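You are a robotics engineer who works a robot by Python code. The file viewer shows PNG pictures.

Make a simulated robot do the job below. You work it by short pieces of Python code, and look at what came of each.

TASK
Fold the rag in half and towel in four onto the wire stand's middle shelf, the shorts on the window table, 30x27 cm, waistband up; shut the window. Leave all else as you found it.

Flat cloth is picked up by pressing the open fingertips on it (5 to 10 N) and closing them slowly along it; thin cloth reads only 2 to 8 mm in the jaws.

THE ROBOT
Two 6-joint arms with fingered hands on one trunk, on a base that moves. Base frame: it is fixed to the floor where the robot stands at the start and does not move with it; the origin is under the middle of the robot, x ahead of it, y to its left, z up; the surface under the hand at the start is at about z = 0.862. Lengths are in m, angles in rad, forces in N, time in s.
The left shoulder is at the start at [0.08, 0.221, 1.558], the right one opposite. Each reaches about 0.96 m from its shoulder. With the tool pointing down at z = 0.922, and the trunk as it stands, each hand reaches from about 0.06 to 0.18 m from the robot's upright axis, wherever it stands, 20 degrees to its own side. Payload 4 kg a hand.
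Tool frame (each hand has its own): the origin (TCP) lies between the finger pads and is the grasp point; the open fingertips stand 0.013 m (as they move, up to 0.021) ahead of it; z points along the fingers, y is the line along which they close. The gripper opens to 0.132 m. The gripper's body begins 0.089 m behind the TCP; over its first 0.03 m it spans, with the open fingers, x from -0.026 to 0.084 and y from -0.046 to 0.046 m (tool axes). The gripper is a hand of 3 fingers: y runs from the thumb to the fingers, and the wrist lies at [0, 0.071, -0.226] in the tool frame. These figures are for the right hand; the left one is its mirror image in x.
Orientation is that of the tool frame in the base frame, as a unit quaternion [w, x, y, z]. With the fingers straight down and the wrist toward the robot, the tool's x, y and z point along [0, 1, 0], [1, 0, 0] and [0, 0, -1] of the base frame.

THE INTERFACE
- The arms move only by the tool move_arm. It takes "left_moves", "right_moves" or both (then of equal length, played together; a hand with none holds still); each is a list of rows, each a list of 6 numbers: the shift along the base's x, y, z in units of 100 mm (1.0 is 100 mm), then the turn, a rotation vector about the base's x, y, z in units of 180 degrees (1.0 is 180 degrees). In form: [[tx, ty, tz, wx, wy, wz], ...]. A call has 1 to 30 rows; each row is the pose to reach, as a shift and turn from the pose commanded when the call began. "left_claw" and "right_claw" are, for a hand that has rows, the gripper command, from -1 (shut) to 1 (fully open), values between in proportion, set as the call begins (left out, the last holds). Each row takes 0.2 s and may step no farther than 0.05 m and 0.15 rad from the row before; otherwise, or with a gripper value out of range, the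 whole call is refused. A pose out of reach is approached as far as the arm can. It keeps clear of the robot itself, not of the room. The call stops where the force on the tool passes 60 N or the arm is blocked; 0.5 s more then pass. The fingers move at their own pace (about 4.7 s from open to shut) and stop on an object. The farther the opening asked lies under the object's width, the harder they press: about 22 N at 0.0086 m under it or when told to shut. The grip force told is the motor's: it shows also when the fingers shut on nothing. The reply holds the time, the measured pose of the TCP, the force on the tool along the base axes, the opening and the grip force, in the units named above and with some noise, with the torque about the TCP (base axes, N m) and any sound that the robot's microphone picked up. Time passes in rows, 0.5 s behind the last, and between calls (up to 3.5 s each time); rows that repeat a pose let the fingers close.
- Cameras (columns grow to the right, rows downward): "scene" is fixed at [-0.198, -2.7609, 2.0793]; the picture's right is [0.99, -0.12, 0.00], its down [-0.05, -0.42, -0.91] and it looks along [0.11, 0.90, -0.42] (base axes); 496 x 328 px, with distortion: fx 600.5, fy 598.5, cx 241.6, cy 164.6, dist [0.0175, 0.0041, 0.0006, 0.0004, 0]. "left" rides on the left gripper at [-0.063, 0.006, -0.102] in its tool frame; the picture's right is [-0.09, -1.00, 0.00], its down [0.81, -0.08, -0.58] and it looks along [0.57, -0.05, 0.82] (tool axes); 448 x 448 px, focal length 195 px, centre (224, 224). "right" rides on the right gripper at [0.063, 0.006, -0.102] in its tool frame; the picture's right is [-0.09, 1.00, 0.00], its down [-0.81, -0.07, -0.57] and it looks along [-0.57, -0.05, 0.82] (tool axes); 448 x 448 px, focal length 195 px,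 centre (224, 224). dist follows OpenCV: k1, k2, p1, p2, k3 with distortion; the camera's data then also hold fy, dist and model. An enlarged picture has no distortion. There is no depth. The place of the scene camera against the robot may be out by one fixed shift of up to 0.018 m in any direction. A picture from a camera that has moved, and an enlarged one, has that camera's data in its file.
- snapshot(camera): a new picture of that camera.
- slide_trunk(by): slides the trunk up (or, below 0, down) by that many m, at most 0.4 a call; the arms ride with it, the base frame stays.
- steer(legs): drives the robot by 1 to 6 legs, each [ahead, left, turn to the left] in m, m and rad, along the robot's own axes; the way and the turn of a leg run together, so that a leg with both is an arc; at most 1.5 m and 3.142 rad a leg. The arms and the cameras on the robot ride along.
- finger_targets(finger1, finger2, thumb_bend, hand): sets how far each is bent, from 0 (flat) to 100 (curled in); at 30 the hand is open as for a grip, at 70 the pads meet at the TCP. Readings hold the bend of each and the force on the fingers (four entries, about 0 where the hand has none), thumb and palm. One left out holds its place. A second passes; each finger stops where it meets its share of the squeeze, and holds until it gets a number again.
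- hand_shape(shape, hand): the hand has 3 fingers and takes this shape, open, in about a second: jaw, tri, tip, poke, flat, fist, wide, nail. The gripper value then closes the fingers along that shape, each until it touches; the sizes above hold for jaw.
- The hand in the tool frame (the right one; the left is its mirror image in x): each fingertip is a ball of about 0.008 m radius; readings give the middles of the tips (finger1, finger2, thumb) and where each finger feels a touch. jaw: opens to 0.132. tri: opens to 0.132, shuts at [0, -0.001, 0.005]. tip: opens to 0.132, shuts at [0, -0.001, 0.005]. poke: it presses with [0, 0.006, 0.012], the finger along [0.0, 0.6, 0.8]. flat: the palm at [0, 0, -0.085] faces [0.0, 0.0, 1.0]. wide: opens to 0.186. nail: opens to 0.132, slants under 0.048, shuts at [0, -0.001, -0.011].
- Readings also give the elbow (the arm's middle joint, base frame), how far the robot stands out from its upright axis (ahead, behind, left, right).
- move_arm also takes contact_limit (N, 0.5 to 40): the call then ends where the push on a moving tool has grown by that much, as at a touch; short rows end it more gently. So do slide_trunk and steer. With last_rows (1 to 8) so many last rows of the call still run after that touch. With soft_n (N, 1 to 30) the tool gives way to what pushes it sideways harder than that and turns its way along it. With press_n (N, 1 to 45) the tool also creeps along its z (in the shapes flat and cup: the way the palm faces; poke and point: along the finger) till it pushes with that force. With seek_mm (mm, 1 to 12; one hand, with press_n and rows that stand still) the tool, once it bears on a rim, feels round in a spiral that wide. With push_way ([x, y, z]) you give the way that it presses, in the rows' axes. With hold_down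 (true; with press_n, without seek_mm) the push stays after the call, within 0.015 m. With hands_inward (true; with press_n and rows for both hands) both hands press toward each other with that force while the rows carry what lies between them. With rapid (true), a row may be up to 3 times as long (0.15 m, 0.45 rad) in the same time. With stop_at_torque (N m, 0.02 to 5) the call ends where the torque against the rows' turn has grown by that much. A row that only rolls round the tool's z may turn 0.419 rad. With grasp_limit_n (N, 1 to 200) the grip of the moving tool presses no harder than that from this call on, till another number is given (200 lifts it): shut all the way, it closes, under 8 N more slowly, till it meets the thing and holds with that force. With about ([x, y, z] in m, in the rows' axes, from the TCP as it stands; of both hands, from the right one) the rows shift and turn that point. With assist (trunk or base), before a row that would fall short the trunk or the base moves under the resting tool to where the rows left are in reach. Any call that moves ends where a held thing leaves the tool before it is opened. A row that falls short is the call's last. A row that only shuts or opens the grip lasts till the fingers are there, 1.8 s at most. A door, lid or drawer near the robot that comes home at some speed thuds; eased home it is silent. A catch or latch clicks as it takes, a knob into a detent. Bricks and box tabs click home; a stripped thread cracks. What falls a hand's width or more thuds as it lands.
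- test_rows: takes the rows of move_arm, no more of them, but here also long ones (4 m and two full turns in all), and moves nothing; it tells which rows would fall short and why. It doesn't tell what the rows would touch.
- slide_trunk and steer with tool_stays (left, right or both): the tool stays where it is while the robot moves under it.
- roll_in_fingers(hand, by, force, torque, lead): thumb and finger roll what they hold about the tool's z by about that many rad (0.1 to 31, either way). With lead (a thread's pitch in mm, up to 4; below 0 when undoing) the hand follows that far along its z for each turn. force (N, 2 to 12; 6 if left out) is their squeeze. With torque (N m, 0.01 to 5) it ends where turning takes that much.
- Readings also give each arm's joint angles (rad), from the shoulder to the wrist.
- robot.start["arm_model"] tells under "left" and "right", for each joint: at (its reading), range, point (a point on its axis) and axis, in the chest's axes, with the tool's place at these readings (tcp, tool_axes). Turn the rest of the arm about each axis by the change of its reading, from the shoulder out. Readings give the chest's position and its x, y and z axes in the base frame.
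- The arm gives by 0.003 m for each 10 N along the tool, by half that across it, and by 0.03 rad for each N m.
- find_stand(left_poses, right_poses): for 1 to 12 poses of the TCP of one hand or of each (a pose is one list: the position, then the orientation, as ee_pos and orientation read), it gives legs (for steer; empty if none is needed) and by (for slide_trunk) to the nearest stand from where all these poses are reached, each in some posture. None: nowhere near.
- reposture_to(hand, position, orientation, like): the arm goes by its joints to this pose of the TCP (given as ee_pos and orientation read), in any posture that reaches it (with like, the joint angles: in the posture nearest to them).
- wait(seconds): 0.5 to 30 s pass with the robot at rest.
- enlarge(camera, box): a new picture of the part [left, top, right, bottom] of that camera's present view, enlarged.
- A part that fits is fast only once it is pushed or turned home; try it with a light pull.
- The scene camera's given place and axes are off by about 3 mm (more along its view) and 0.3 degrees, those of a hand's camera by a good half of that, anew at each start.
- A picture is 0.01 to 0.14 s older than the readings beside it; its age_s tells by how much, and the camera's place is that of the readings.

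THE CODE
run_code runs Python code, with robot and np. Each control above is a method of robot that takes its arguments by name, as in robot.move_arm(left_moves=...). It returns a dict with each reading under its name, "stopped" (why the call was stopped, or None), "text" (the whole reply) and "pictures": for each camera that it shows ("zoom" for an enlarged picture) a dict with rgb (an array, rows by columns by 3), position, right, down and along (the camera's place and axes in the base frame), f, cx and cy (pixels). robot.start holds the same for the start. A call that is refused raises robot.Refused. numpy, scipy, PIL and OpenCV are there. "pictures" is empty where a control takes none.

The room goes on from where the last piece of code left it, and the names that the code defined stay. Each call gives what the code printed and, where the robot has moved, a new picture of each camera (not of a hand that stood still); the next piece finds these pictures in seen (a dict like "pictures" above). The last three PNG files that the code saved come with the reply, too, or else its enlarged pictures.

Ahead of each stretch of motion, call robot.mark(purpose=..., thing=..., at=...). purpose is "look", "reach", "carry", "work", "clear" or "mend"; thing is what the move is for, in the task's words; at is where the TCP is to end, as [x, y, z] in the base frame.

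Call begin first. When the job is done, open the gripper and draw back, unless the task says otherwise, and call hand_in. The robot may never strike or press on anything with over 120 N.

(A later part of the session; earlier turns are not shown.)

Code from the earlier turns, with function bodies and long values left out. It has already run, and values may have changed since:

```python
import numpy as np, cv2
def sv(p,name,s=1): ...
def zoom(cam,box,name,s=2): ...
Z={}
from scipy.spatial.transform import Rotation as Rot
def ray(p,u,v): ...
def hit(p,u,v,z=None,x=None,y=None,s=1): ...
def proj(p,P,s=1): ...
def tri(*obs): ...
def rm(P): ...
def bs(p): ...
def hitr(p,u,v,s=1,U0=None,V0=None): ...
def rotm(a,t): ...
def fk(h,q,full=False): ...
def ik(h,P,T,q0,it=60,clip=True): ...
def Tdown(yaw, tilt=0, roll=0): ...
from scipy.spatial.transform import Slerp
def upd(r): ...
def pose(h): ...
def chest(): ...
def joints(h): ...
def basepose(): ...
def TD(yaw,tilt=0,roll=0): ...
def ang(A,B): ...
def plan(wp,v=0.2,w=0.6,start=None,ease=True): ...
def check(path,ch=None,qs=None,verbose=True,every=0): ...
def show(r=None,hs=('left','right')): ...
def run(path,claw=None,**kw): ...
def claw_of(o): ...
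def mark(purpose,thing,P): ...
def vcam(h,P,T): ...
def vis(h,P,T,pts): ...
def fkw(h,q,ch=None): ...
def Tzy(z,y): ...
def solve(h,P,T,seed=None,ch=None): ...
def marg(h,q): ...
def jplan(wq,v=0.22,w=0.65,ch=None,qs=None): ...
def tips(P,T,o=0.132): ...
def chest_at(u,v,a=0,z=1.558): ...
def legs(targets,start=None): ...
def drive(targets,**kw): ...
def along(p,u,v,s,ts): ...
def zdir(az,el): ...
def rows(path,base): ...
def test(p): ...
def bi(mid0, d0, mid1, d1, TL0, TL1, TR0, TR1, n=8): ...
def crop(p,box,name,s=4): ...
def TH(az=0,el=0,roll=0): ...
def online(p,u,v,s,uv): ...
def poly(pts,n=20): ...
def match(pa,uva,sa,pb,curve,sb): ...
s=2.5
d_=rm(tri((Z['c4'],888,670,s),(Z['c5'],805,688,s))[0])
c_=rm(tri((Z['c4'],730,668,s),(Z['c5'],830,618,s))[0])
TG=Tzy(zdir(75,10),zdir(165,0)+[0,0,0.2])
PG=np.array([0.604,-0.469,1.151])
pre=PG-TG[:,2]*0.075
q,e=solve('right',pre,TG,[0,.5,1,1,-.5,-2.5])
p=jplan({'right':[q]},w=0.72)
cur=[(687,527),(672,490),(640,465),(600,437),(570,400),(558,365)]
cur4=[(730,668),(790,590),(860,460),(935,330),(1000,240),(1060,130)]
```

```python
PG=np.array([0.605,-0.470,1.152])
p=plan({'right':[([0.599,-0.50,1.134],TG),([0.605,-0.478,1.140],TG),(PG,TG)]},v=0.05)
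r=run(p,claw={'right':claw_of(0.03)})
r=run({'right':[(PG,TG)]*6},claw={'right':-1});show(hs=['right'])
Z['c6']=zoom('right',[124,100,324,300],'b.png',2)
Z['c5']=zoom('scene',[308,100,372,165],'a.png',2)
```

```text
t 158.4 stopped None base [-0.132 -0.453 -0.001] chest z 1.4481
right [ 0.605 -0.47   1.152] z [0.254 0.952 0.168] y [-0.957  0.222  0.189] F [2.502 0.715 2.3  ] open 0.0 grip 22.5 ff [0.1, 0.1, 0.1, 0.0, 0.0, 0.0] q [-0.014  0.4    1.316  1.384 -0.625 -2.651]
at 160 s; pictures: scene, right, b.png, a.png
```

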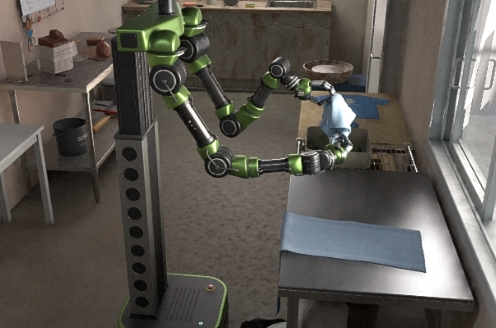

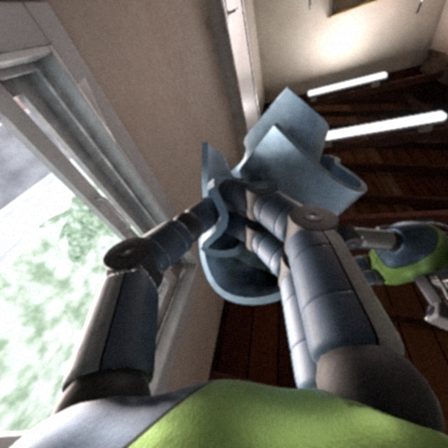

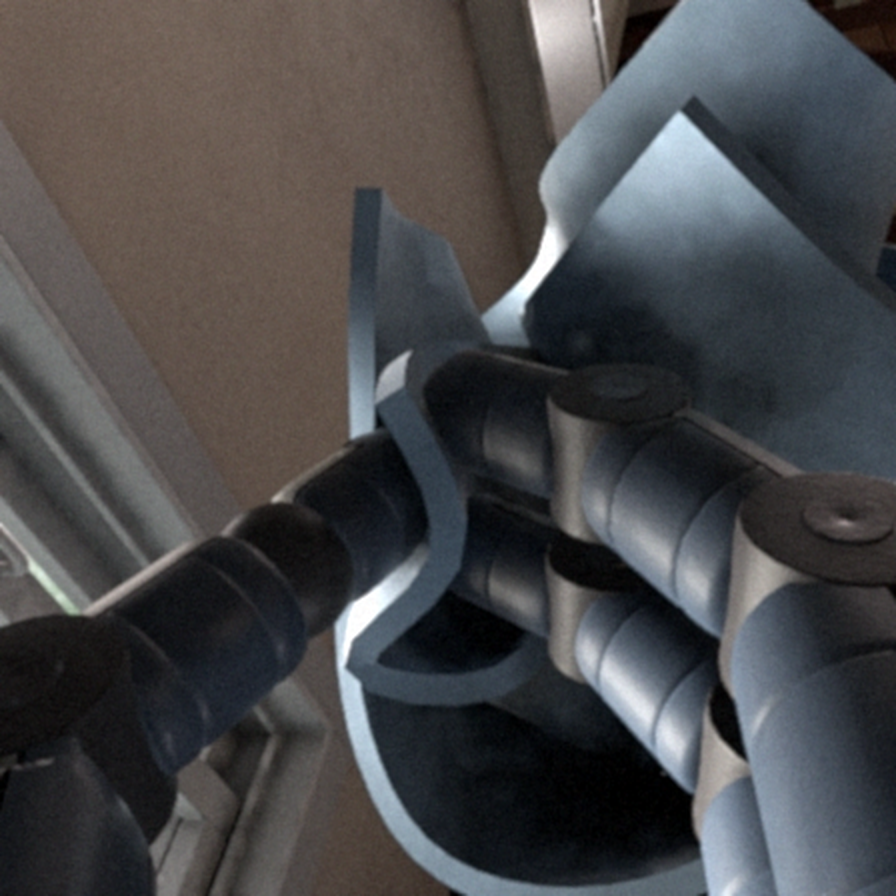

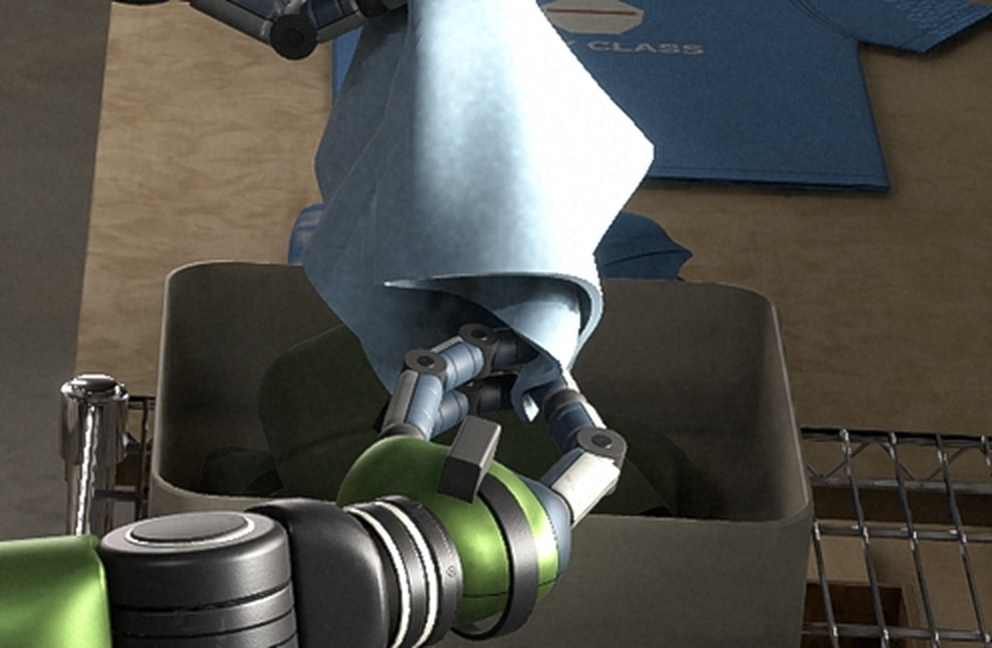

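```python
Pl,Tl=pose('left');Pr,Tr=pose('right')
qr1,e1=solve('right',[0.60,-0.55,1.27],TH(55,0),[0.1,.4,1.6,1,-1,-1]);print(qr1,e1)
TRf=Tzy(zdir(50,-35),zdir(-40,0));PRf=np.array([0.60,-0.55,1.41])
qr2,e2=solve('right',PRf,TRf,[0,.8,1.7,1.2,-1.5,1.4]);print(qr2,e2)
ql1,e=solve('left',[0.555,-0.395,1.235],TH(-18,-15));print(ql1,e)
p=jplan({'right':[qr1],'left':[ql1]},w=0.65);check(p)
for (P,T),(P2,T2) in zip(p['right'],p['left']): print(P,T[:,2],P2,round(np.linalg.norm(P-P2),3))
```

```text
[ 0.112  0.57   1.688  0.744 -1.695 -0.753] 5.7265253532107775e-06
[ 0.104  1.053  1.415  1.421 -2.007  1.237] 0.012476801627013907
[-0.233  0.404  2.062  0.049 -1.856 -0.053] 0.0001107007489917151
right 13 rows worst 0.0000 margin 0.31 jump 0.19 q [ 0.112  0.57   1.688  0.744 -1.695 -0.753] elbow [ 0.184 -0.703  1.153] wrist [ 0.471 -0.735  1.341]
left 13 rows worst 0.0001 margin 0.15 jump 0.02 q [-0.233  0.404  2.062  0.049 -1.856 -0.053] elbow [ 0.128 -0.277  1.119] wrist [ 0.365 -0.333  1.362]
[ 0.601 -0.469  1.164] [0.226 0.955 0.19 ] [ 0.554 -0.404  1.307] 0.164
[ 0.593 -0.469  1.184] [0.182 0.957 0.225] [ 0.554 -0.403  1.301] 0.139
[ 0.586 -0.471  1.206] [0.149 0.955 0.256] [ 0.555 -0.402  1.293] 0.115
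[ 0.581 -0.474  1.223] [0.138 0.952 0.274] [ 0.555 -0.402  1.286] 0.099
[ 0.578 -0.479  1.238] [0.149 0.948 0.28 ] [ 0.556 -0.401  1.279] 0.091
[ 0.578 -0.484  1.249] [0.178 0.945 0.274] [ 0.556 -0.4    1.272] 0.09
[ 0.58  -0.491  1.258] [0.223 0.941 0.256] [ 0.556 -0.399  1.265] 0.095
[ 0.583 -0.499  1.264] [0.28  0.933 0.226] [ 0.556 -0.398  1.259] 0.104
[ 0.586 -0.508  1.268] [0.344 0.92  0.186] [ 0.556 -0.398  1.253] 0.116
[ 0.591 -0.519  1.27 ] [0.413 0.9   0.138] [ 0.556 -0.397  1.247] 0.129
[ 0.595 -0.532  1.271] [0.484 0.871 0.081] [ 0.555 -0.396  1.242] 0.144
[ 0.598 -0.543  1.27 ] [0.543 0.839 0.029] [ 0.555 -0.395  1.237] 0.158
[ 0.6  -0.55  1.27] [ 0.574  0.819 -0.   ] [ 0.555 -0.395  1.235] 0.165
at 160 s; pictures: none, as the robot has not moved
```

```python
TR1=TH(50,0,25);print(TR1[:,1])
if TR1[1,1]>0: TR1=TH(50,0,-25)
TL1=TH(-15,-15)
PR1=np.array([0.60,-0.555,1.29]);PL1=np.array([0.555,-0.395,1.245])
sl=Slerp([0,1],Rot.from_matrix([Tr,TH(62,0)]))
wp=bi((Pl+Pr)/2,Pl-Pr,(PL1+PR1)/2,PL1-PR1,Tl,TL1,Tr,TR1,n=6)
p=plan(wp,v=0.12,w=0.6);check(p,every=3)
TRf=Tzy(zdir(42,-28),zdir(-48,0));PRf=np.array([0.61,-0.55,1.41]);print(solve('right',PRf,TRf,[0,.8,1.7,1.2,-1.5,1.4]))
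if test(p):
    mark('mend','rag',PRf)
    r=run(p)
    Pl,Tl=pose('left')
    pl=plan({'left':[(Pl+[-0.01,0.005,0],Tl@rotm([1,0,0],0.15)),(Pl+[-0.09,0.03,-0.02],Tl@rotm([1,0,0],0.2))]},v=0.06,w=0.2);check(pl)
    r=run(pl,claw={'left':claw_of(0.045)});show()
```

```text
[ 0.324 -0.272  0.906]
   left 0 err 0.000 [ 0.553 -0.403  1.31 ] q [-0.31   0.455  2.145 -0.079 -1.826  0.055] elb [ 0.14  -0.296  1.128] wr [ 0.339 -0.359  1.402]
   left 3 err 0.000 [ 0.549 -0.394  1.306] q [-0.286  0.456  2.155 -0.053 -1.867  0.036] elb [ 0.142 -0.291  1.128] wr [ 0.339 -0.349  1.404]
   left 6 err 0.000 [ 0.547 -0.385  1.294] q [-0.258  0.442  2.158 -0.024 -1.887  0.016] elb [ 0.139 -0.285  1.126] wr [ 0.341 -0.338  1.399]
   left 9 err 0.000 [ 0.548 -0.381  1.275] q [-0.243  0.422  2.142 -0.005 -1.885  0.002] elb [ 0.133 -0.28   1.122] wr [ 0.345 -0.333  1.388]
   left 12 err 0.000 [ 0.551 -0.384  1.258] q [-0.243  0.413  2.111  0.003 -1.877 -0.005] elb [ 0.131 -0.279  1.12 ] wr [ 0.353 -0.334  1.377]
   left 15 err 0.000 [ 0.554 -0.393  1.246] q [-0.255  0.42   2.075  0.004 -1.88  -0.004] elb [ 0.132 -0.282  1.122] wr [ 0.361 -0.342  1.372]
left 17 rows worst 0.0001 margin 0.12 jump 0.02 q [-0.258  0.423  2.069  0.003 -1.882 -0.003] elbow [ 0.133 -0.283  1.122] wrist [ 0.362 -0.343  1.372]
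   right 0 err 0.000 [ 0.606 -0.473  1.154] q [-0.01   0.408  1.308  1.335 -0.632 -2.566] elb [ 0.135 -0.675  1.119] wr [ 0.479 -0.671  1.131]
   right 3 err 0.000 [ 0.608 -0.495  1.172] q [ 0.022  0.394  1.423  1.006 -0.774 -1.97 ] elb [ 0.13  -0.68   1.117] wr [ 0.471 -0.688  1.164]
   right 6 err 0.000 [ 0.61  -0.519  1.198] q [ 0.06   0.409  1.532  0.828 -1.027 -1.491] elb [ 0.135 -0.688  1.119] wr [ 0.467 -0.707  1.208]
   right 9 err 0.000 [ 0.609 -0.538  1.23 ] q [ 0.094  0.457  1.615  0.781 -1.316 -1.098] elb [ 0.15  -0.695  1.128] wr [ 0.466 -0.725  1.26 ]
   right 12 err 0.000 [ 0.605 -0.549  1.262] q [ 0.116  0.525  1.662  0.823 -1.585 -0.732] elb [ 0.17  -0.702  1.143] wr [ 0.469 -0.737  1.31 ]
   right 15 err 0.000 [ 0.601 -0.555  1.287] q [ 0.131  0.598  1.665  0.931 -1.785 -0.383] elb [ 0.191 -0.708  1.16 ] wr [ 0.476 -0.746  1.349]
right 17 rows worst 0.0000 margin 0.20 jump 0.21 q [ 0.133  0.609  1.662  0.954 -1.811 -0.327] elbow [ 0.195 -0.709  1.162] wrist [ 0.478 -0.747  1.354]
(array([ 0.106,  0.956,  1.551,  1.367, -1.881,  1.229]), np.float64(3.0773045724898864e-06))
every row is in reach
   left 3 err 0.021 [ 0.546 -0.391  1.245] q [-0.252  0.492  2.054  0.007 -2.007 -0.005] elb [ 0.155 -0.288  1.136] wr [ 0.371 -0.343  1.398]
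   left 4 err 0.032 [ 0.541 -0.389  1.245] q [-0.251  0.494  2.064  0.008 -2.007 -0.006] elb [ 0.156 -0.288  1.136] wr [ 0.369 -0.342  1.401]
   left 5 err 0.039 [ 0.534 -0.386  1.244] q [-0.249  0.483  2.087  0.009 -2.007 -0.007] elb [ 0.152 -0.286  1.134] wr [ 0.362 -0.34   1.401]
   left 6 err 0.046 [ 0.525 -0.383  1.242] q [-0.247  0.466  2.118  0.01  -2.007 -0.008] elb [ 0.147 -0.285  1.131] wr [ 0.354 -0.337  1.401]
   left 7 err 0.054 [ 0.514 -0.38   1.239] q [-0.246  0.444  2.156  0.011 -2.007 -0.009] elb [ 0.141 -0.283  1.126] wr [ 0.343 -0.334  1.4  ]
   left 8 err 0.062 [ 0.501 -0.376  1.235] q [-0.244  0.417  2.199  0.012 -2.007 -0.01 ] elb [ 0.132 -0.28   1.121] wr [ 0.33  -0.33   1.398]
   left 9 err 0.070 [ 0.486 -0.371  1.231] q [-0.242  0.386  2.248  0.013 -2.007 -0.01 ] elb [ 0.122 -0.277  1.115] wr [ 0.316 -0.325  1.396]
   left 10 err 0.077 [ 0.472 -0.367  1.227] q [-0.241  0.356  2.292  0.014 -2.007 -0.011] elb [ 0.112 -0.275  1.11 ] wr [ 0.302 -0.321  1.393]
   left 11 err 0.081 [ 0.465 -0.365  1.225] q [-0.24   0.339  2.317  0.014 -2.007 -0.012] elb [ 0.107 -0.273  1.107] wr [ 0.295 -0.319  1.392]
left 12 rows worst 0.0810 margin 0.00 jump 0.05 q [-0.24   0.339  2.317  0.014 -2.007 -0.012] elbow [ 0.107 -0.273  1.107] wrist [ 0.295 -0.319  1.392]
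t 170.2 stopped None base [-0.132 -0.453 -0.001] chest z 1.4481
left [ 0.55  -0.392  1.244] z [ 0.907 -0.243 -0.342] y [ 0.33  -0.092  0.94 ] F [ 0.045 -0.607 -0.2  ] open 0.0454 grip 0.0 ff [0.0, 0.0, 0.0, 0.0, 0.0, 0.0] q [-0.258  0.461  2.077  0.    -2.011 -0.007]
right [ 0.599 -0.556  1.29 ] z [ 0.65   0.76  -0.003] y [ 0.32  -0.271  0.908] F [3.106 0.348 1.3  ] open 0.0 grip 22.2 ff [0.0, 0.0, 0.1, 0.1, 0.0, 0.0] q [ 0.133  0.595  1.698  0.948 -1.817 -0.309]
  > left hand out of reach, approached as far as the arm can: row 4 (row 4: joint 5 at its end (1 is at the shoulder); short by 0.005 m and 0.052 rad)
at 170 s; pictures: scene, right, left
```

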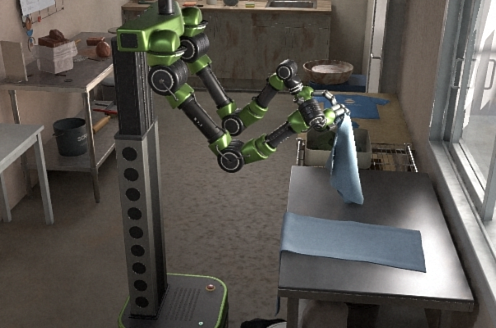

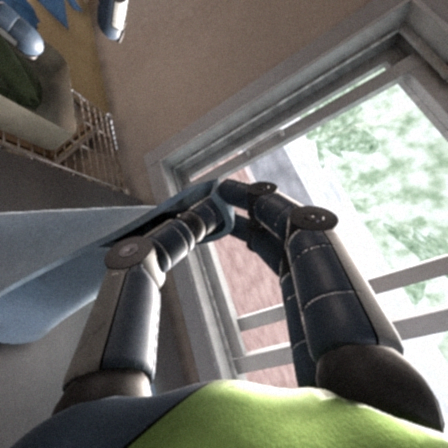

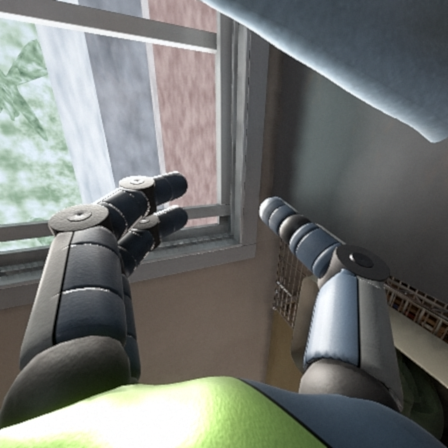

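```python
def go(p,claw=None,quiet=False,**kw):
    res=check(p,verbose=not quiet)
    if max(r_['err'] for r_ in res.values())>0.003: raise RuntimeError('own IK says short')
    t=None
    n=len(next(iter(p.values())));pp=p
    if n>30: ix=np.linspace(0,n-1,30).round().astype(int);pp={h:[p[h][i] for i in ix] for h in p}
    t=robot.test_rows(**{h+'_moves':rows(pp[h],pose(h)) for h in pp})['text']
    if 'every row is in reach' not in t: raise RuntimeError(t[:500])
    r=run(p,claw,**kw);show(hs=list(p));return r
qr2,e2=solve('right',PRf,TRf)
TB=Tzy(zdir(-66,0),zdir(-156,0)+[0,0,0.15])
ql,e=solve('left',[0.575,-0.35,1.16],TB,[0,.5,1,1,-.5,-2.5]);print(ql,e,e2)
p=jplan({'right':[qr2],'left':[ql]},w=0.68)
print(np.array([P for P,T in p['left']])[::3],np.array([P for P,T in p['right']])[::3])
mark('reach','rag',[0.63,-0.48,1.16])
r=go(p)
```

```text
[ 0.133  0.27   1.626  1.004 -0.72  -2.389] 1.3807415483000666e-06 0.00015907368954556697
[[ 0.553 -0.398  1.243]
 [ 0.561 -0.429  1.235]
 [ 0.559 -0.448  1.228]
 [ 0.552 -0.444  1.218]
 [ 0.554 -0.414  1.198]
 [ 0.571 -0.361  1.166]] [[ 0.602 -0.556  1.294]
 [ 0.615 -0.558  1.317]
 [ 0.625 -0.56   1.34 ]
 [ 0.63  -0.559  1.363]
 [ 0.626 -0.556  1.385]
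 [ 0.613 -0.551  1.407]]
right 17 rows worst 0.0001 margin 0.13 jump 0.12 q [ 0.106  0.955  1.553  1.368 -1.881  1.23 ] elbow [ 0.278 -0.711  1.263] wrist [ 0.509 -0.736  1.516]
left 17 rows worst 0.0000 margin 0.03 jump 0.18 q [ 0.133  0.27   1.626  1.004 -0.72  -2.389] elbow [ 0.086 -0.217  1.097] wrist [ 0.419 -0.172  1.17 ]
t 175.9 stopped None base [-0.132 -0.453 -0.001] chest z 1.4481
right [ 0.61  -0.549  1.41 ] z [ 0.656  0.595 -0.465] y [ 0.671 -0.742 -0.003] F [ 2.057 -0.835  0.5  ] open 0.0 grip 21.8 ff [0.0, 0.0, 0.0, 0.0, 0.1, 0.1] q [ 0.108  0.948  1.578  1.377 -1.88   1.241]
left [ 0.575 -0.35   1.16 ] z [ 0.403 -0.915 -0.002] y [-0.904 -0.398  0.156] F [-0.589 -1.38   2.1  ] open 0.0454 grip 0.0 ff [0.0, 0.0, 0.0, 0.0, 0.0, 0.0] q [ 0.133  0.26   1.648  0.991 -0.731 -2.368]
at 176 s; pictures: scene, right, left
```

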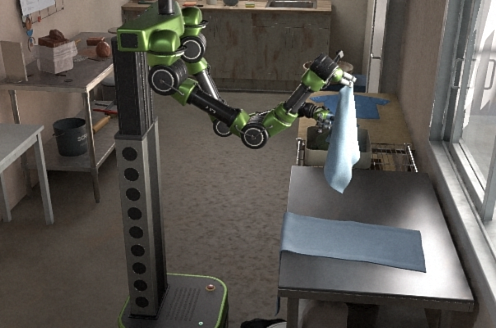

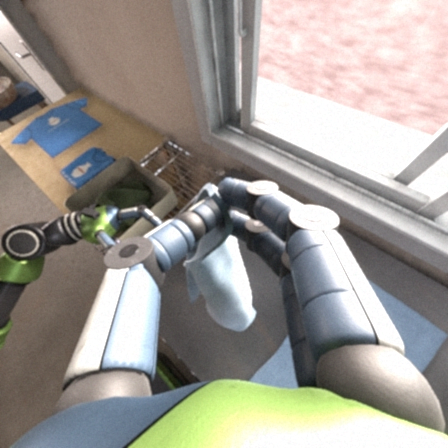

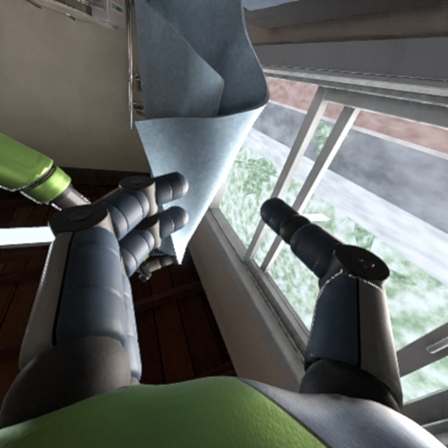

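```python
Z['c1']=zoom('scene',[300,110,390,200],'a.png',2.5)
Z['c2']=zoom('left',[90,0,310,220],'b.png',2.5)
Z['c3']=zoom('right',[150,200,290,340],'c.png',2)
```

```text
at 180 s; pictures: a.png, b.png, c.png
```

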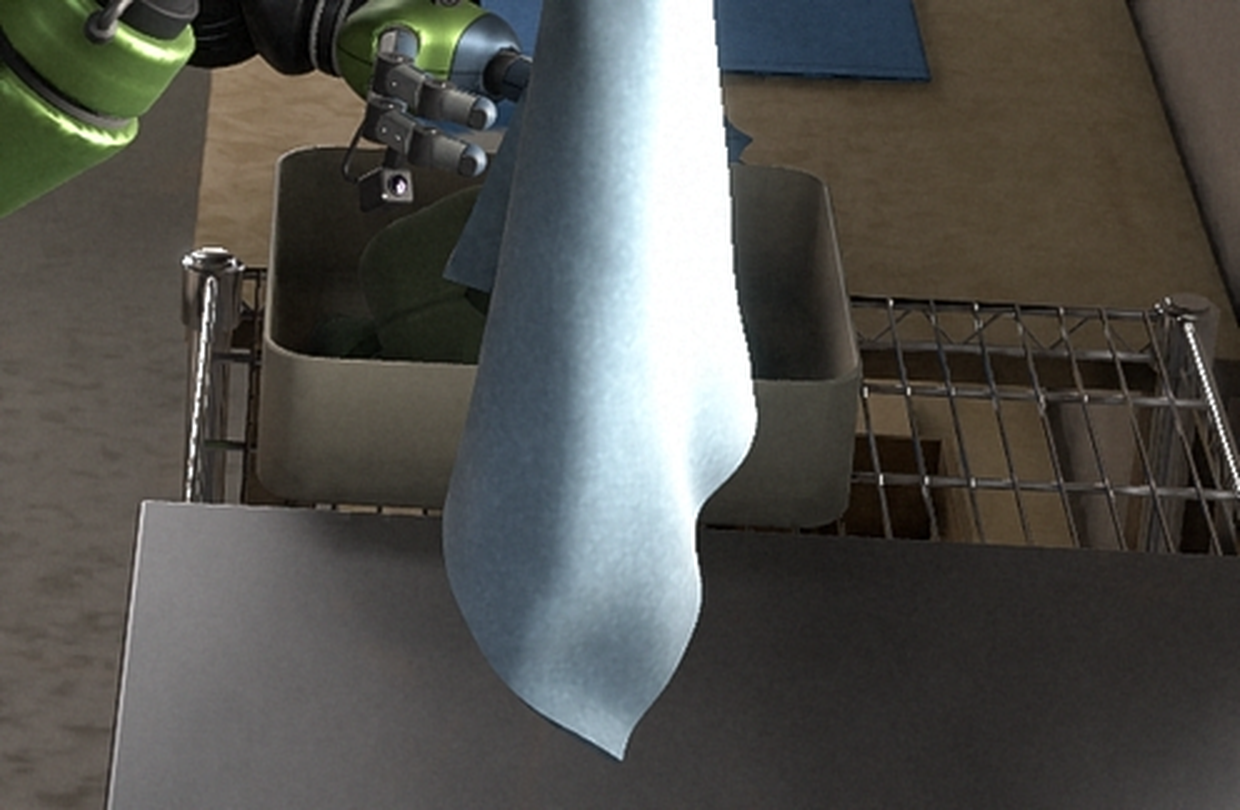

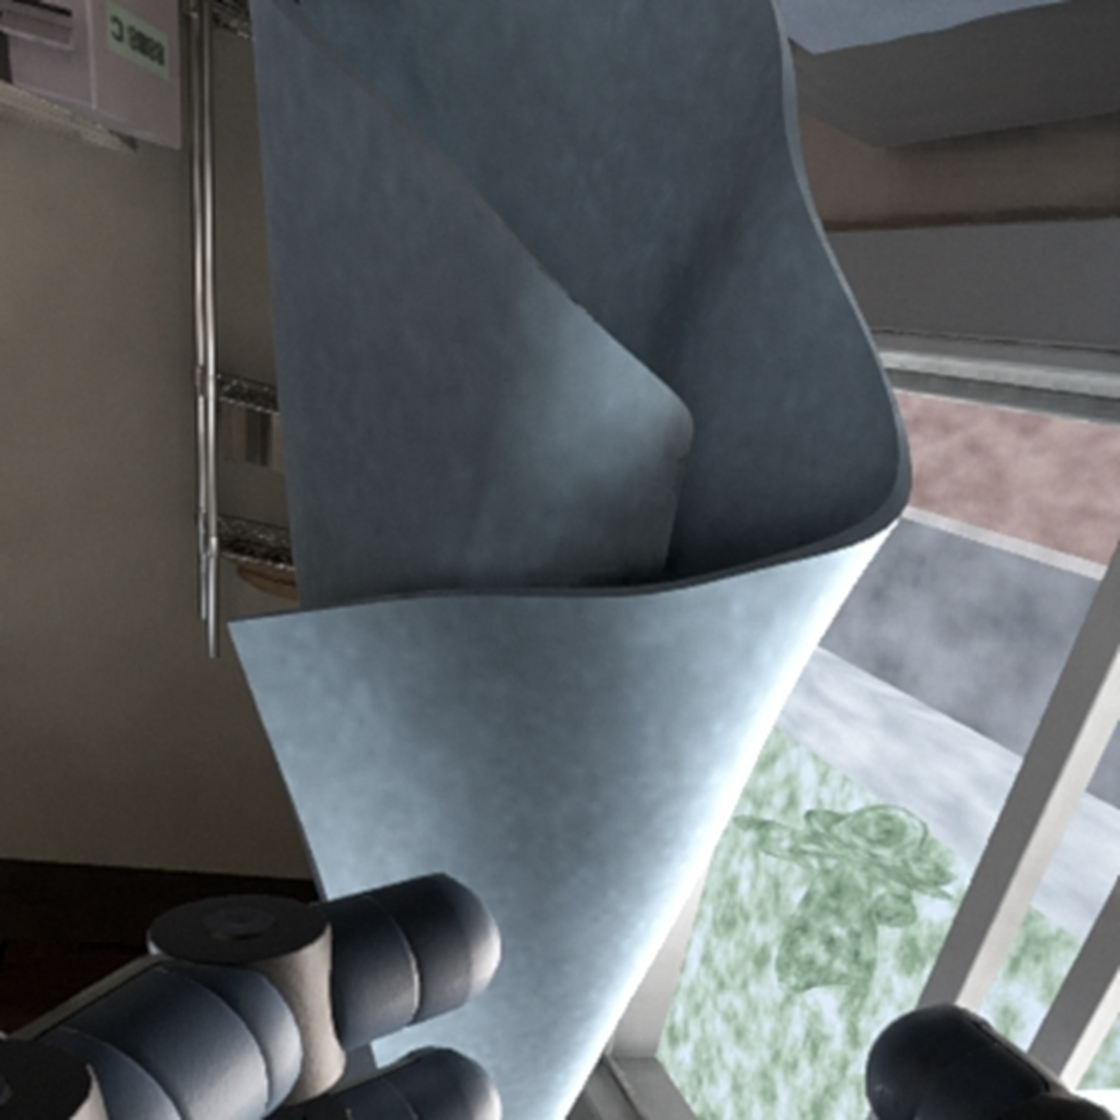

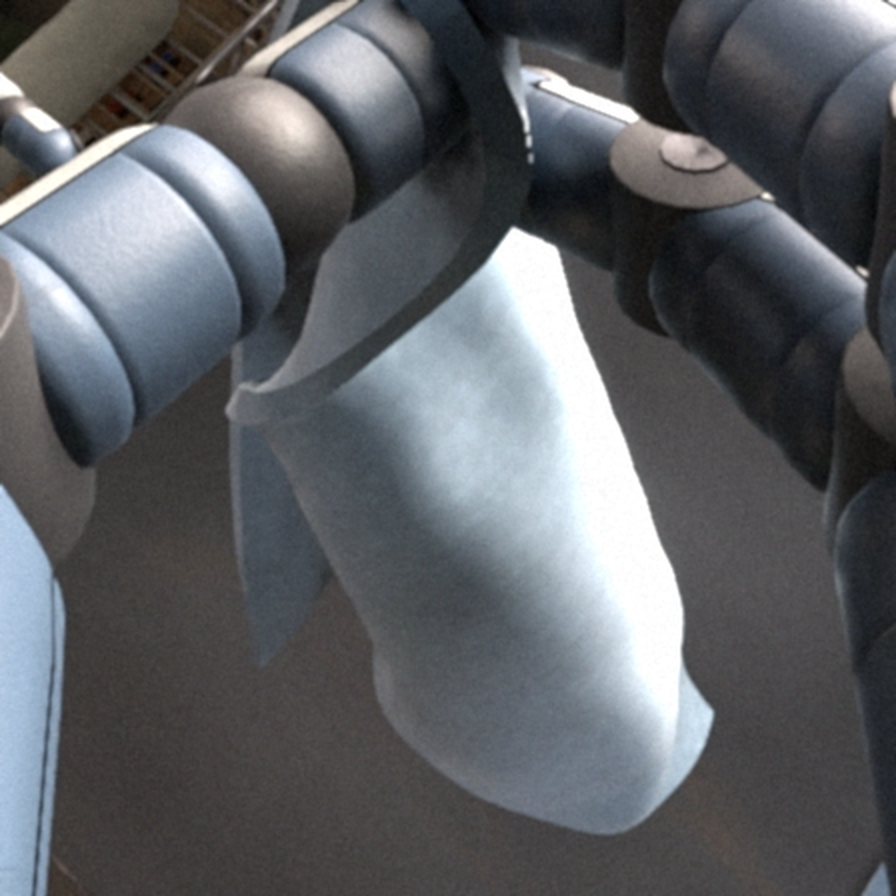

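```python
B,e=tri((Z['c1'],444,275,s),(Z['c2'],229,623,s),(Z['c3'],261,665,2));B=rm(B);print(B,e,np.linalg.norm(B-pose('right')[0]))
cur=[(229,623),(330,607),(430,594),(560,592),(660,588),(760,566),(860,535),(905,505)]
print(match(Z['c1'],(487,291),s,Z['c2'],cur,s),match(Z['c3'],(330,572),2,Z['c2'],cur,s))
print(match(Z['c1'],(755,420),s,Z['c2'],cur+[(908,440),(870,340),(800,190)],s))
print('up edge',match(Z['c1'],(482,190),s,Z['c2'],[(229,623),(325,895),(380,1060)],s),match(Z['c1'],(510,120),s,Z['c2'],[(229,623),(325,895),(380,1060)],s))
print('body',match(Z['c1'],(468,400),s,Z['c2'],[(300,605),(255,0)],s))
```

```text
[ 0.534 -0.507  1.154] [0.0036, 0.0024, 0.0014] 0.2707700808948133
(array([ 0.551, -0.488,  1.142]), 0.0001) (array([ 0.565, -0.502,  1.141]), 0.0002)
(array([ 0.673, -0.492,  1.087]), 0.0)
up edge (array([ 0.546, -0.468,  1.182]), 0.0003) (array([ 0.557, -0.456,  1.211]), 0.0)
body (array([ 0.545, -0.517,  1.101]), 0.0001)
at 180 s; pictures: none, as the robot has not moved
```

```python
TRg=Tzy(zdir(8,-28),zdir(-82,0))
TB=Tzy(zdir(-28,0),zdir(-118,0)+[0,0,0.05]);PB=np.array([0.586,-0.481,1.171]);pre=PB-TB[:,2]*0.08
p=plan({'right':[(PRf,TRg)],'left':[(pre,TB)]},v=0.08,w=0.35)
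r=go(p,claw={'left':claw_of(0.03)})
```

```text
right 11 rows worst 0.0001 margin 0.14 jump 0.07 q [-0.06   0.814  1.911  0.771 -1.647  1.593] elbow [ 0.25  -0.658  1.219] wrist [ 0.422 -0.648  1.516]
left 11 rows worst 0.0001 margin 0.59 jump 0.29 q [-0.462  0.01   1.969 -1.07  -0.787 -0.596] elbow [-0.012 -0.253  1.074] wrist [ 0.283 -0.4    1.175]
t 183.0 stopped None base [-0.132 -0.453 -0.001] chest z 1.4481
right [ 0.611 -0.55   1.41 ] z [ 0.875  0.124 -0.469] y [ 0.138 -0.99  -0.005] F [ 2.884 -0.427  0.7  ] open 0.0 grip 21.5 ff [0.0, 0.0, 0.0, 0.0, 0.0, 0.0] q [-0.059  0.81   1.927  0.771 -1.651  1.602]
left [ 0.515 -0.444  1.172] z [ 0.887 -0.462  0.001] y [-0.461 -0.886  0.048] F [-0.557  0.173  0.6  ] open 0.031 grip 0.1 ff [0.0, 0.0, 0.0, 0.0, 0.0, 0.1] q [-0.475  0.003  1.979 -1.089 -0.801 -0.585]
at 183 s; pictures: scene, right, left
```

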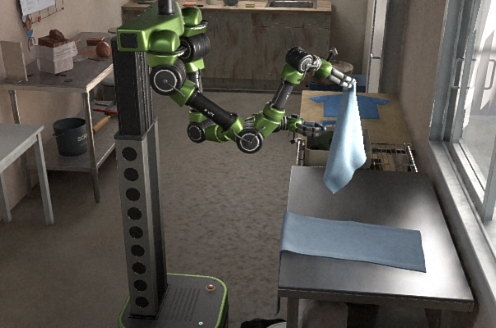

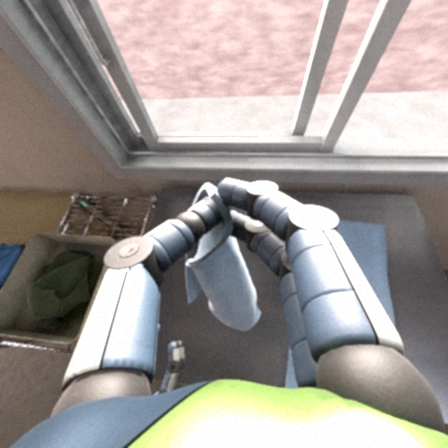

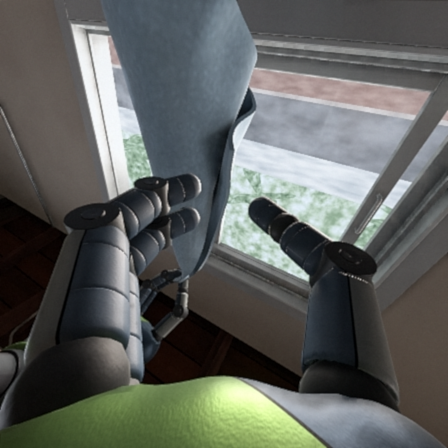

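```python
Z['c1']=zoom('scene',[305,110,385,190],'a.png',2.5)
Z['c2']=zoom('left',[120,60,320,260],'b.png',2.5)
Z['c3']=zoom('right',[150,200,290,340],'c.png',2)
```

```text
at 189 s; pictures: a.png, b.png, c.png
```

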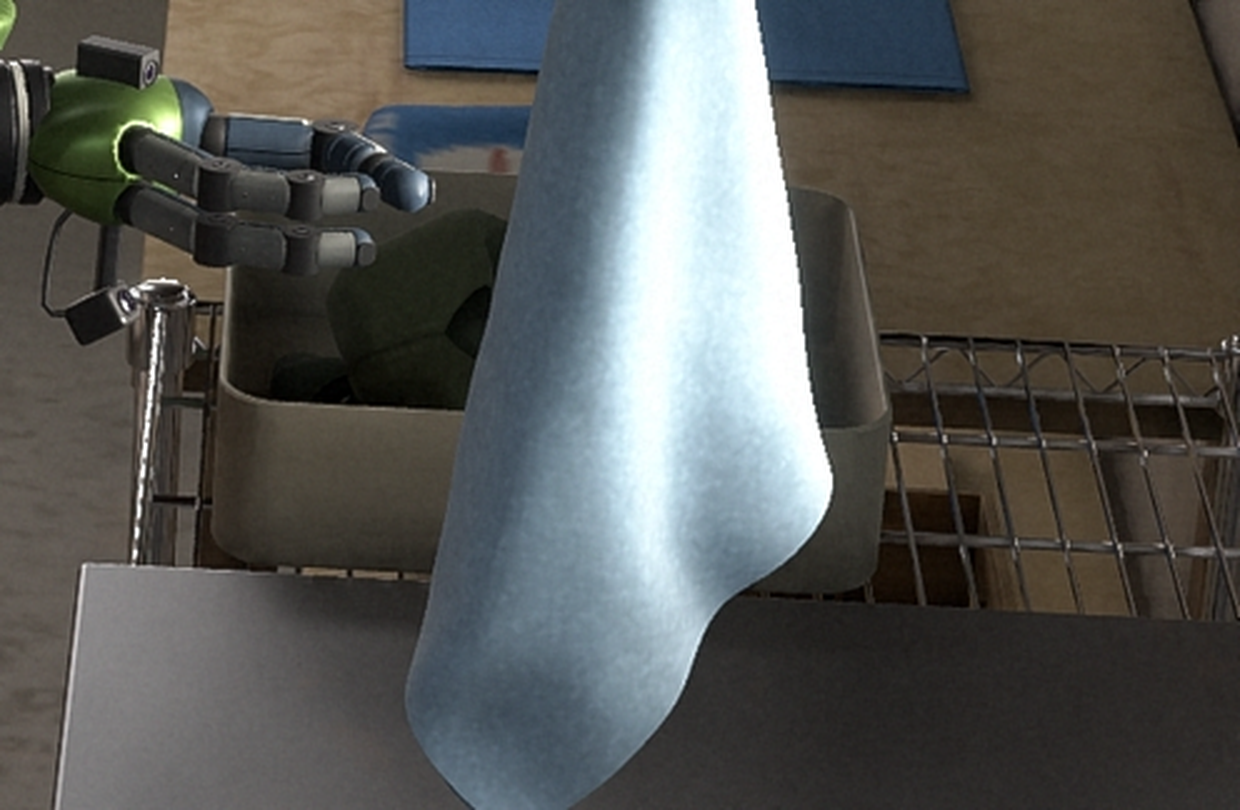

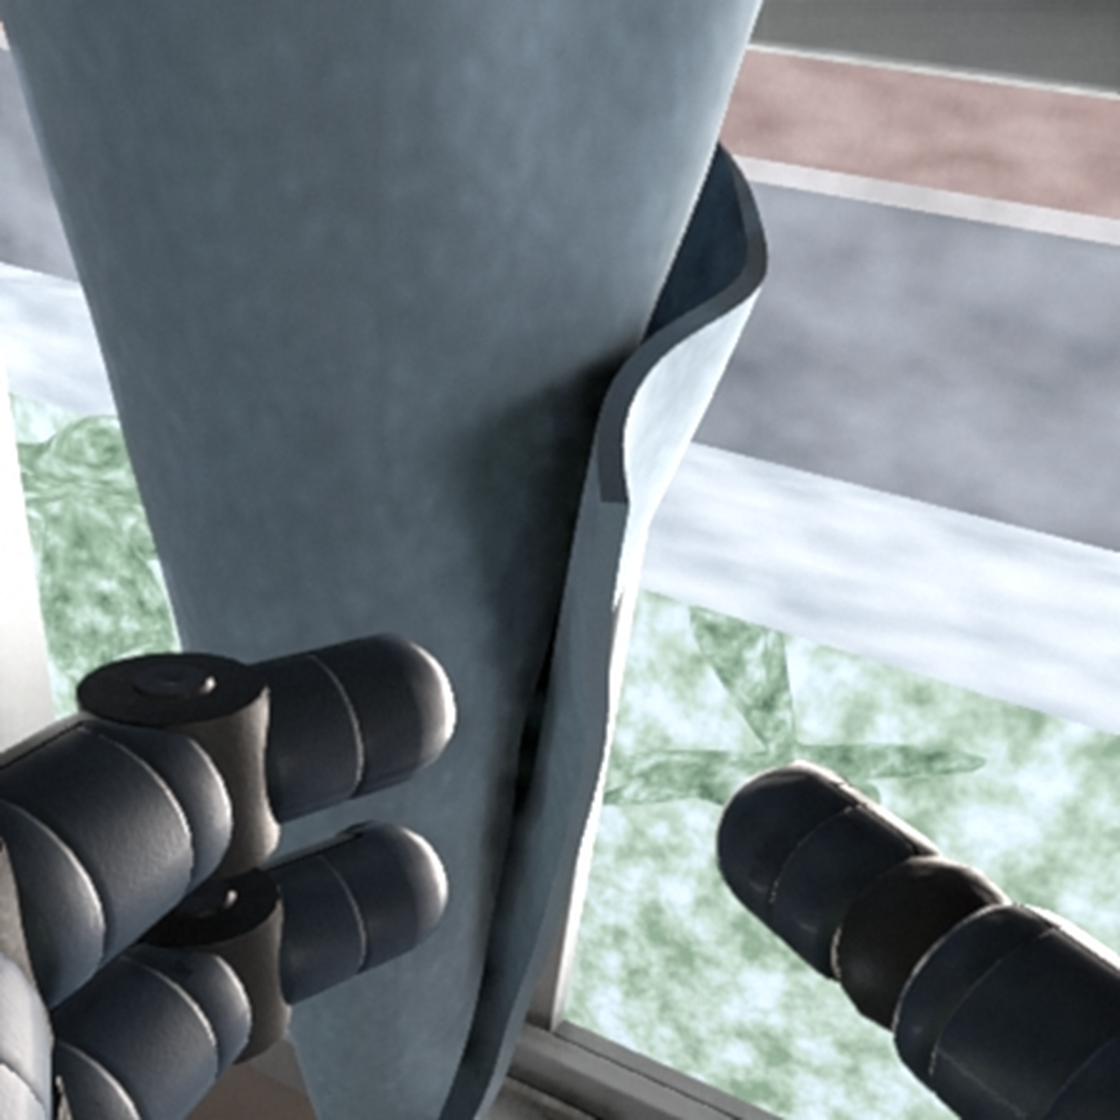

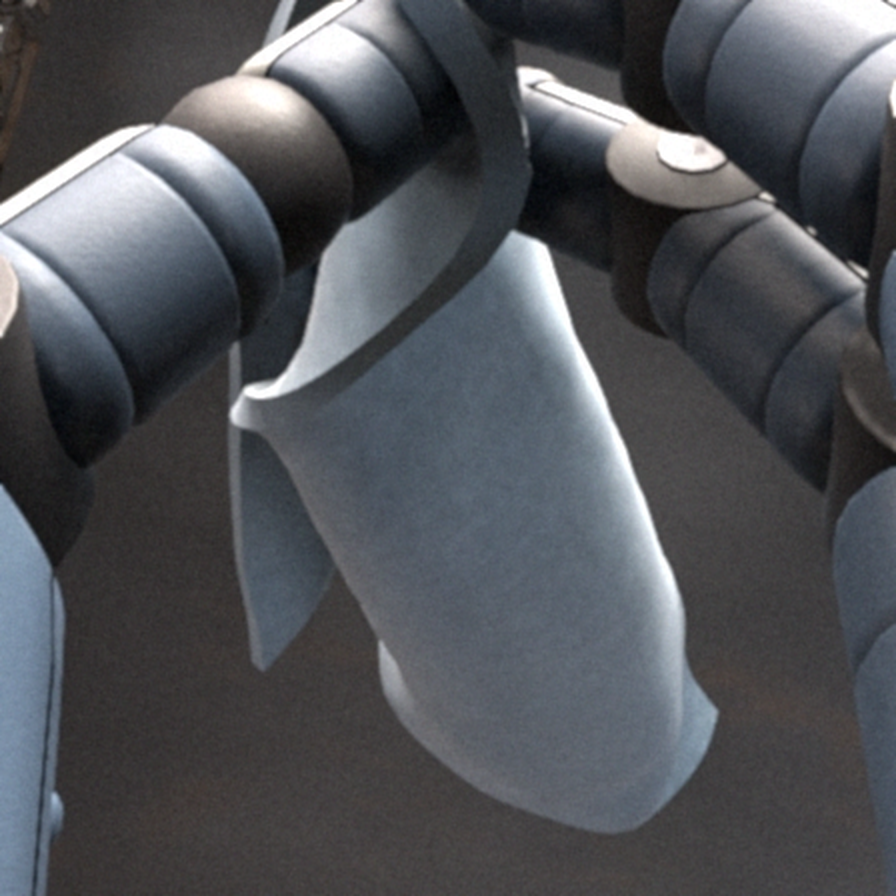

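```python
B,e=tri((Z['c2'],612,500,s),(Z['c3'],259,668,2));B=rm(B);print(B,e)
P,T=pose('left');print('tool',T.T@(B-P))
print(match(Z['c3'],(325,585),2,Z['c2'],[(612,500),(612,420),(650,350),(750,280)],s),match(Z['c3'],(240,560),2,Z['c2'],[(612,500),(600,750),(520,1000)],s))
PB=B+T[:,2]*0.015+[0,0,0.02]+T[:,1]*0.003;print(PB)
assert e[0]<0.003 and np.linalg.norm(PB-[0.586,-0.481,1.171])<0.02
p=plan({'left':[(PB-T[:,2]*0.03-T[:,1]*0.004,TB),(PB,TB)]},v=0.07)
r=go(p,claw={'left':claw_of(0.026)})
r=run({'left':[(PB,TB)]*6},claw={'left':-1});show(hs=['left'])
Z['c2']=zoom('left',[120,100,320,300],'b.png',2)
```

```text
[ 0.57  -0.472  1.15 ] [0.0, 0.0]
tool [-0.022 -0.002  0.062]
(array([ 0.594, -0.486,  1.144]), 0.0005) (array([ 0.591, -0.477,  1.203]), 0.0)
[ 0.582 -0.482  1.17 ]
left 7 rows worst 0.0002 margin 0.62 jump 0.04 q [-0.471  0.208  1.721 -1.121 -0.772 -0.528] elbow [ 0.052 -0.287  1.089] wrist [ 0.35  -0.438  1.174]
t 195.2 stopped None base [-0.132 -0.453 -0.001] chest z 1.4481
left [ 0.582 -0.481  1.17 ] z [ 0.883 -0.47   0.002] y [-0.469 -0.882  0.048] F [-0.848  0.101  0.5  ] open 0.0246 grip 0.2 ff [0.1, 0.1, 0.0, 0.1, 0.0, 0.1] q [-0.476  0.195  1.742 -1.124 -0.775 -0.532]
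t 197.2 stopped None base [-0.132 -0.453 -0.001] chest z 1.4481
left [ 0.583 -0.482  1.171] z [ 0.882 -0.471 -0.   ] y [-0.471 -0.881  0.047] F [-1.019 -0.043  1.2  ] open 0.0 grip 22.1 ff [0.0, 0.0, 0.1, 0.0, 0.0, 0.0] q [-0.475  0.199  1.738 -1.124 -0.775 -0.532]
at 198 s; pictures: scene, left, b.png
```

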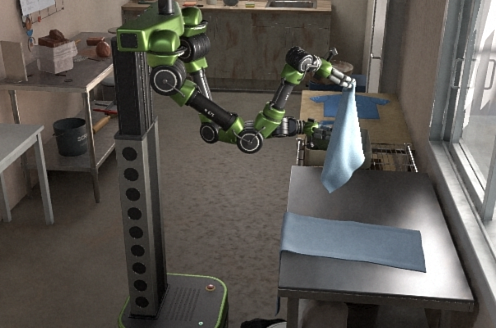

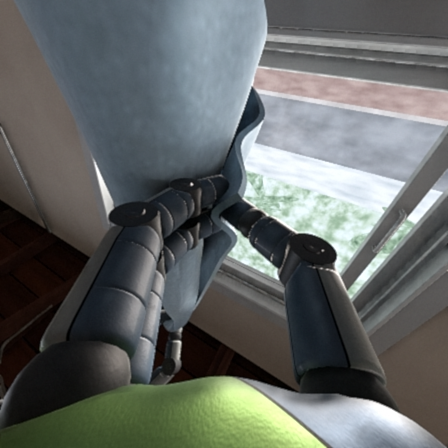

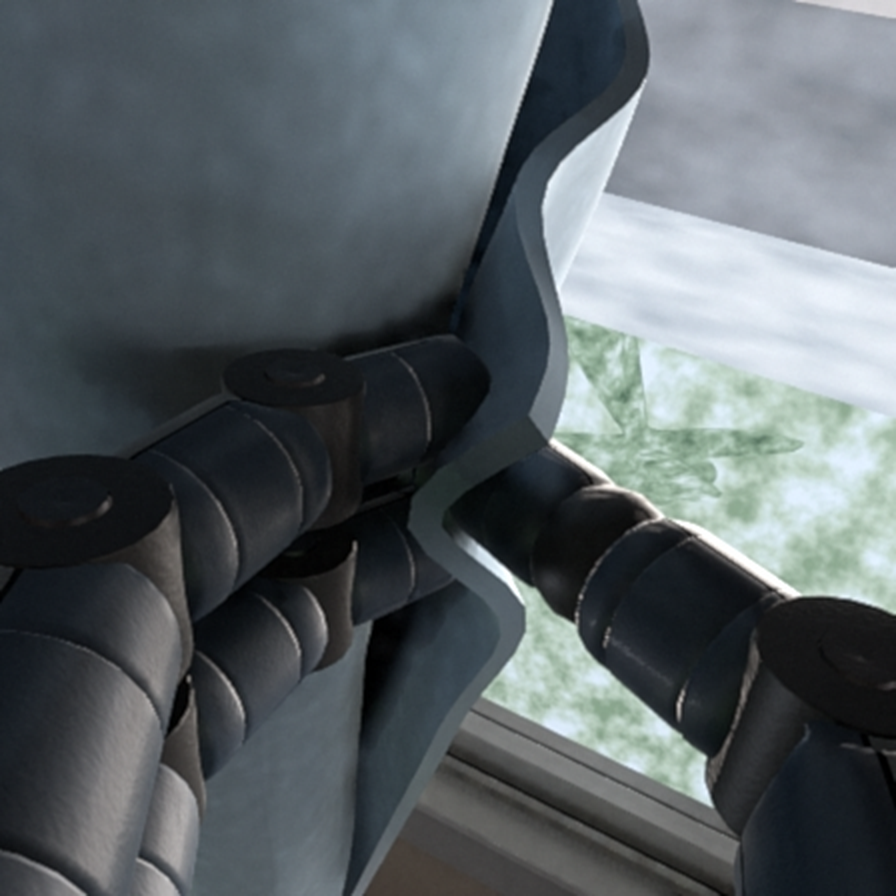

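```python
Pl,Tl=pose('left');Pr,Tr=pose('right')
TLm=Tzy([0.2,-0.05,-0.98],[-0.93,-0.36,0]);TR2=Tzy([0.72,0.69,-0.1],[0.69,-0.72,0])
wp=bi((Pl+Pr)/2,Pl-Pr,np.array([0.60,-0.455,1.275]),np.array([0,0.25,0]),Tl,TLm,Tr,TR2)
p=plan(wp,v=0.13,w=0.55)
mark('work','rag',[0.60,-0.455,1.275])
r=go(p)
Z['c1']=zoom('scene',[300,95,400,205],'a.png',2.5)
```

```text
left 16 rows worst 0.0000 margin 0.30 jump 0.24 q [-0.201  0.873  1.611 -0.355 -1.661 -2.703] elbow [ 0.256 -0.297  1.237] wrist [ 0.491 -0.345  1.484]
right 16 rows worst 0.0002 margin 0.32 jump 0.08 q [ 0.202  0.57   1.544  1.554 -1.692  0.603] elbow [ 0.181 -0.724  1.153] wrist [ 0.487 -0.786  1.298]
t 203.0 stopped None base [-0.132 -0.453 -0.001] chest z 1.4481
left [ 0.6   -0.329  1.274] z [ 0.199 -0.052 -0.979] y [-0.91  -0.381 -0.164] F [ 0.166 -0.68  -0.9  ] open 0.0 grip 22.4 ff [0.0, 0.1, 0.1, 0.0, 0.0, 0.0] q [-0.202  0.866  1.635 -0.36  -1.679 -2.7  ]
right [ 0.599 -0.581  1.275] z [ 0.719  0.687 -0.106] y [ 0.691 -0.723  0.002] F [ 2.813 -0.135  1.7  ] open 0.0 grip 21.7 ff [0.0, 0.0, 0.0, 0.0, 0.0, 0.0] q [ 0.204  0.559  1.576  1.553 -1.698  0.623]
at 204 s; pictures: scene, right, left, a.png
```

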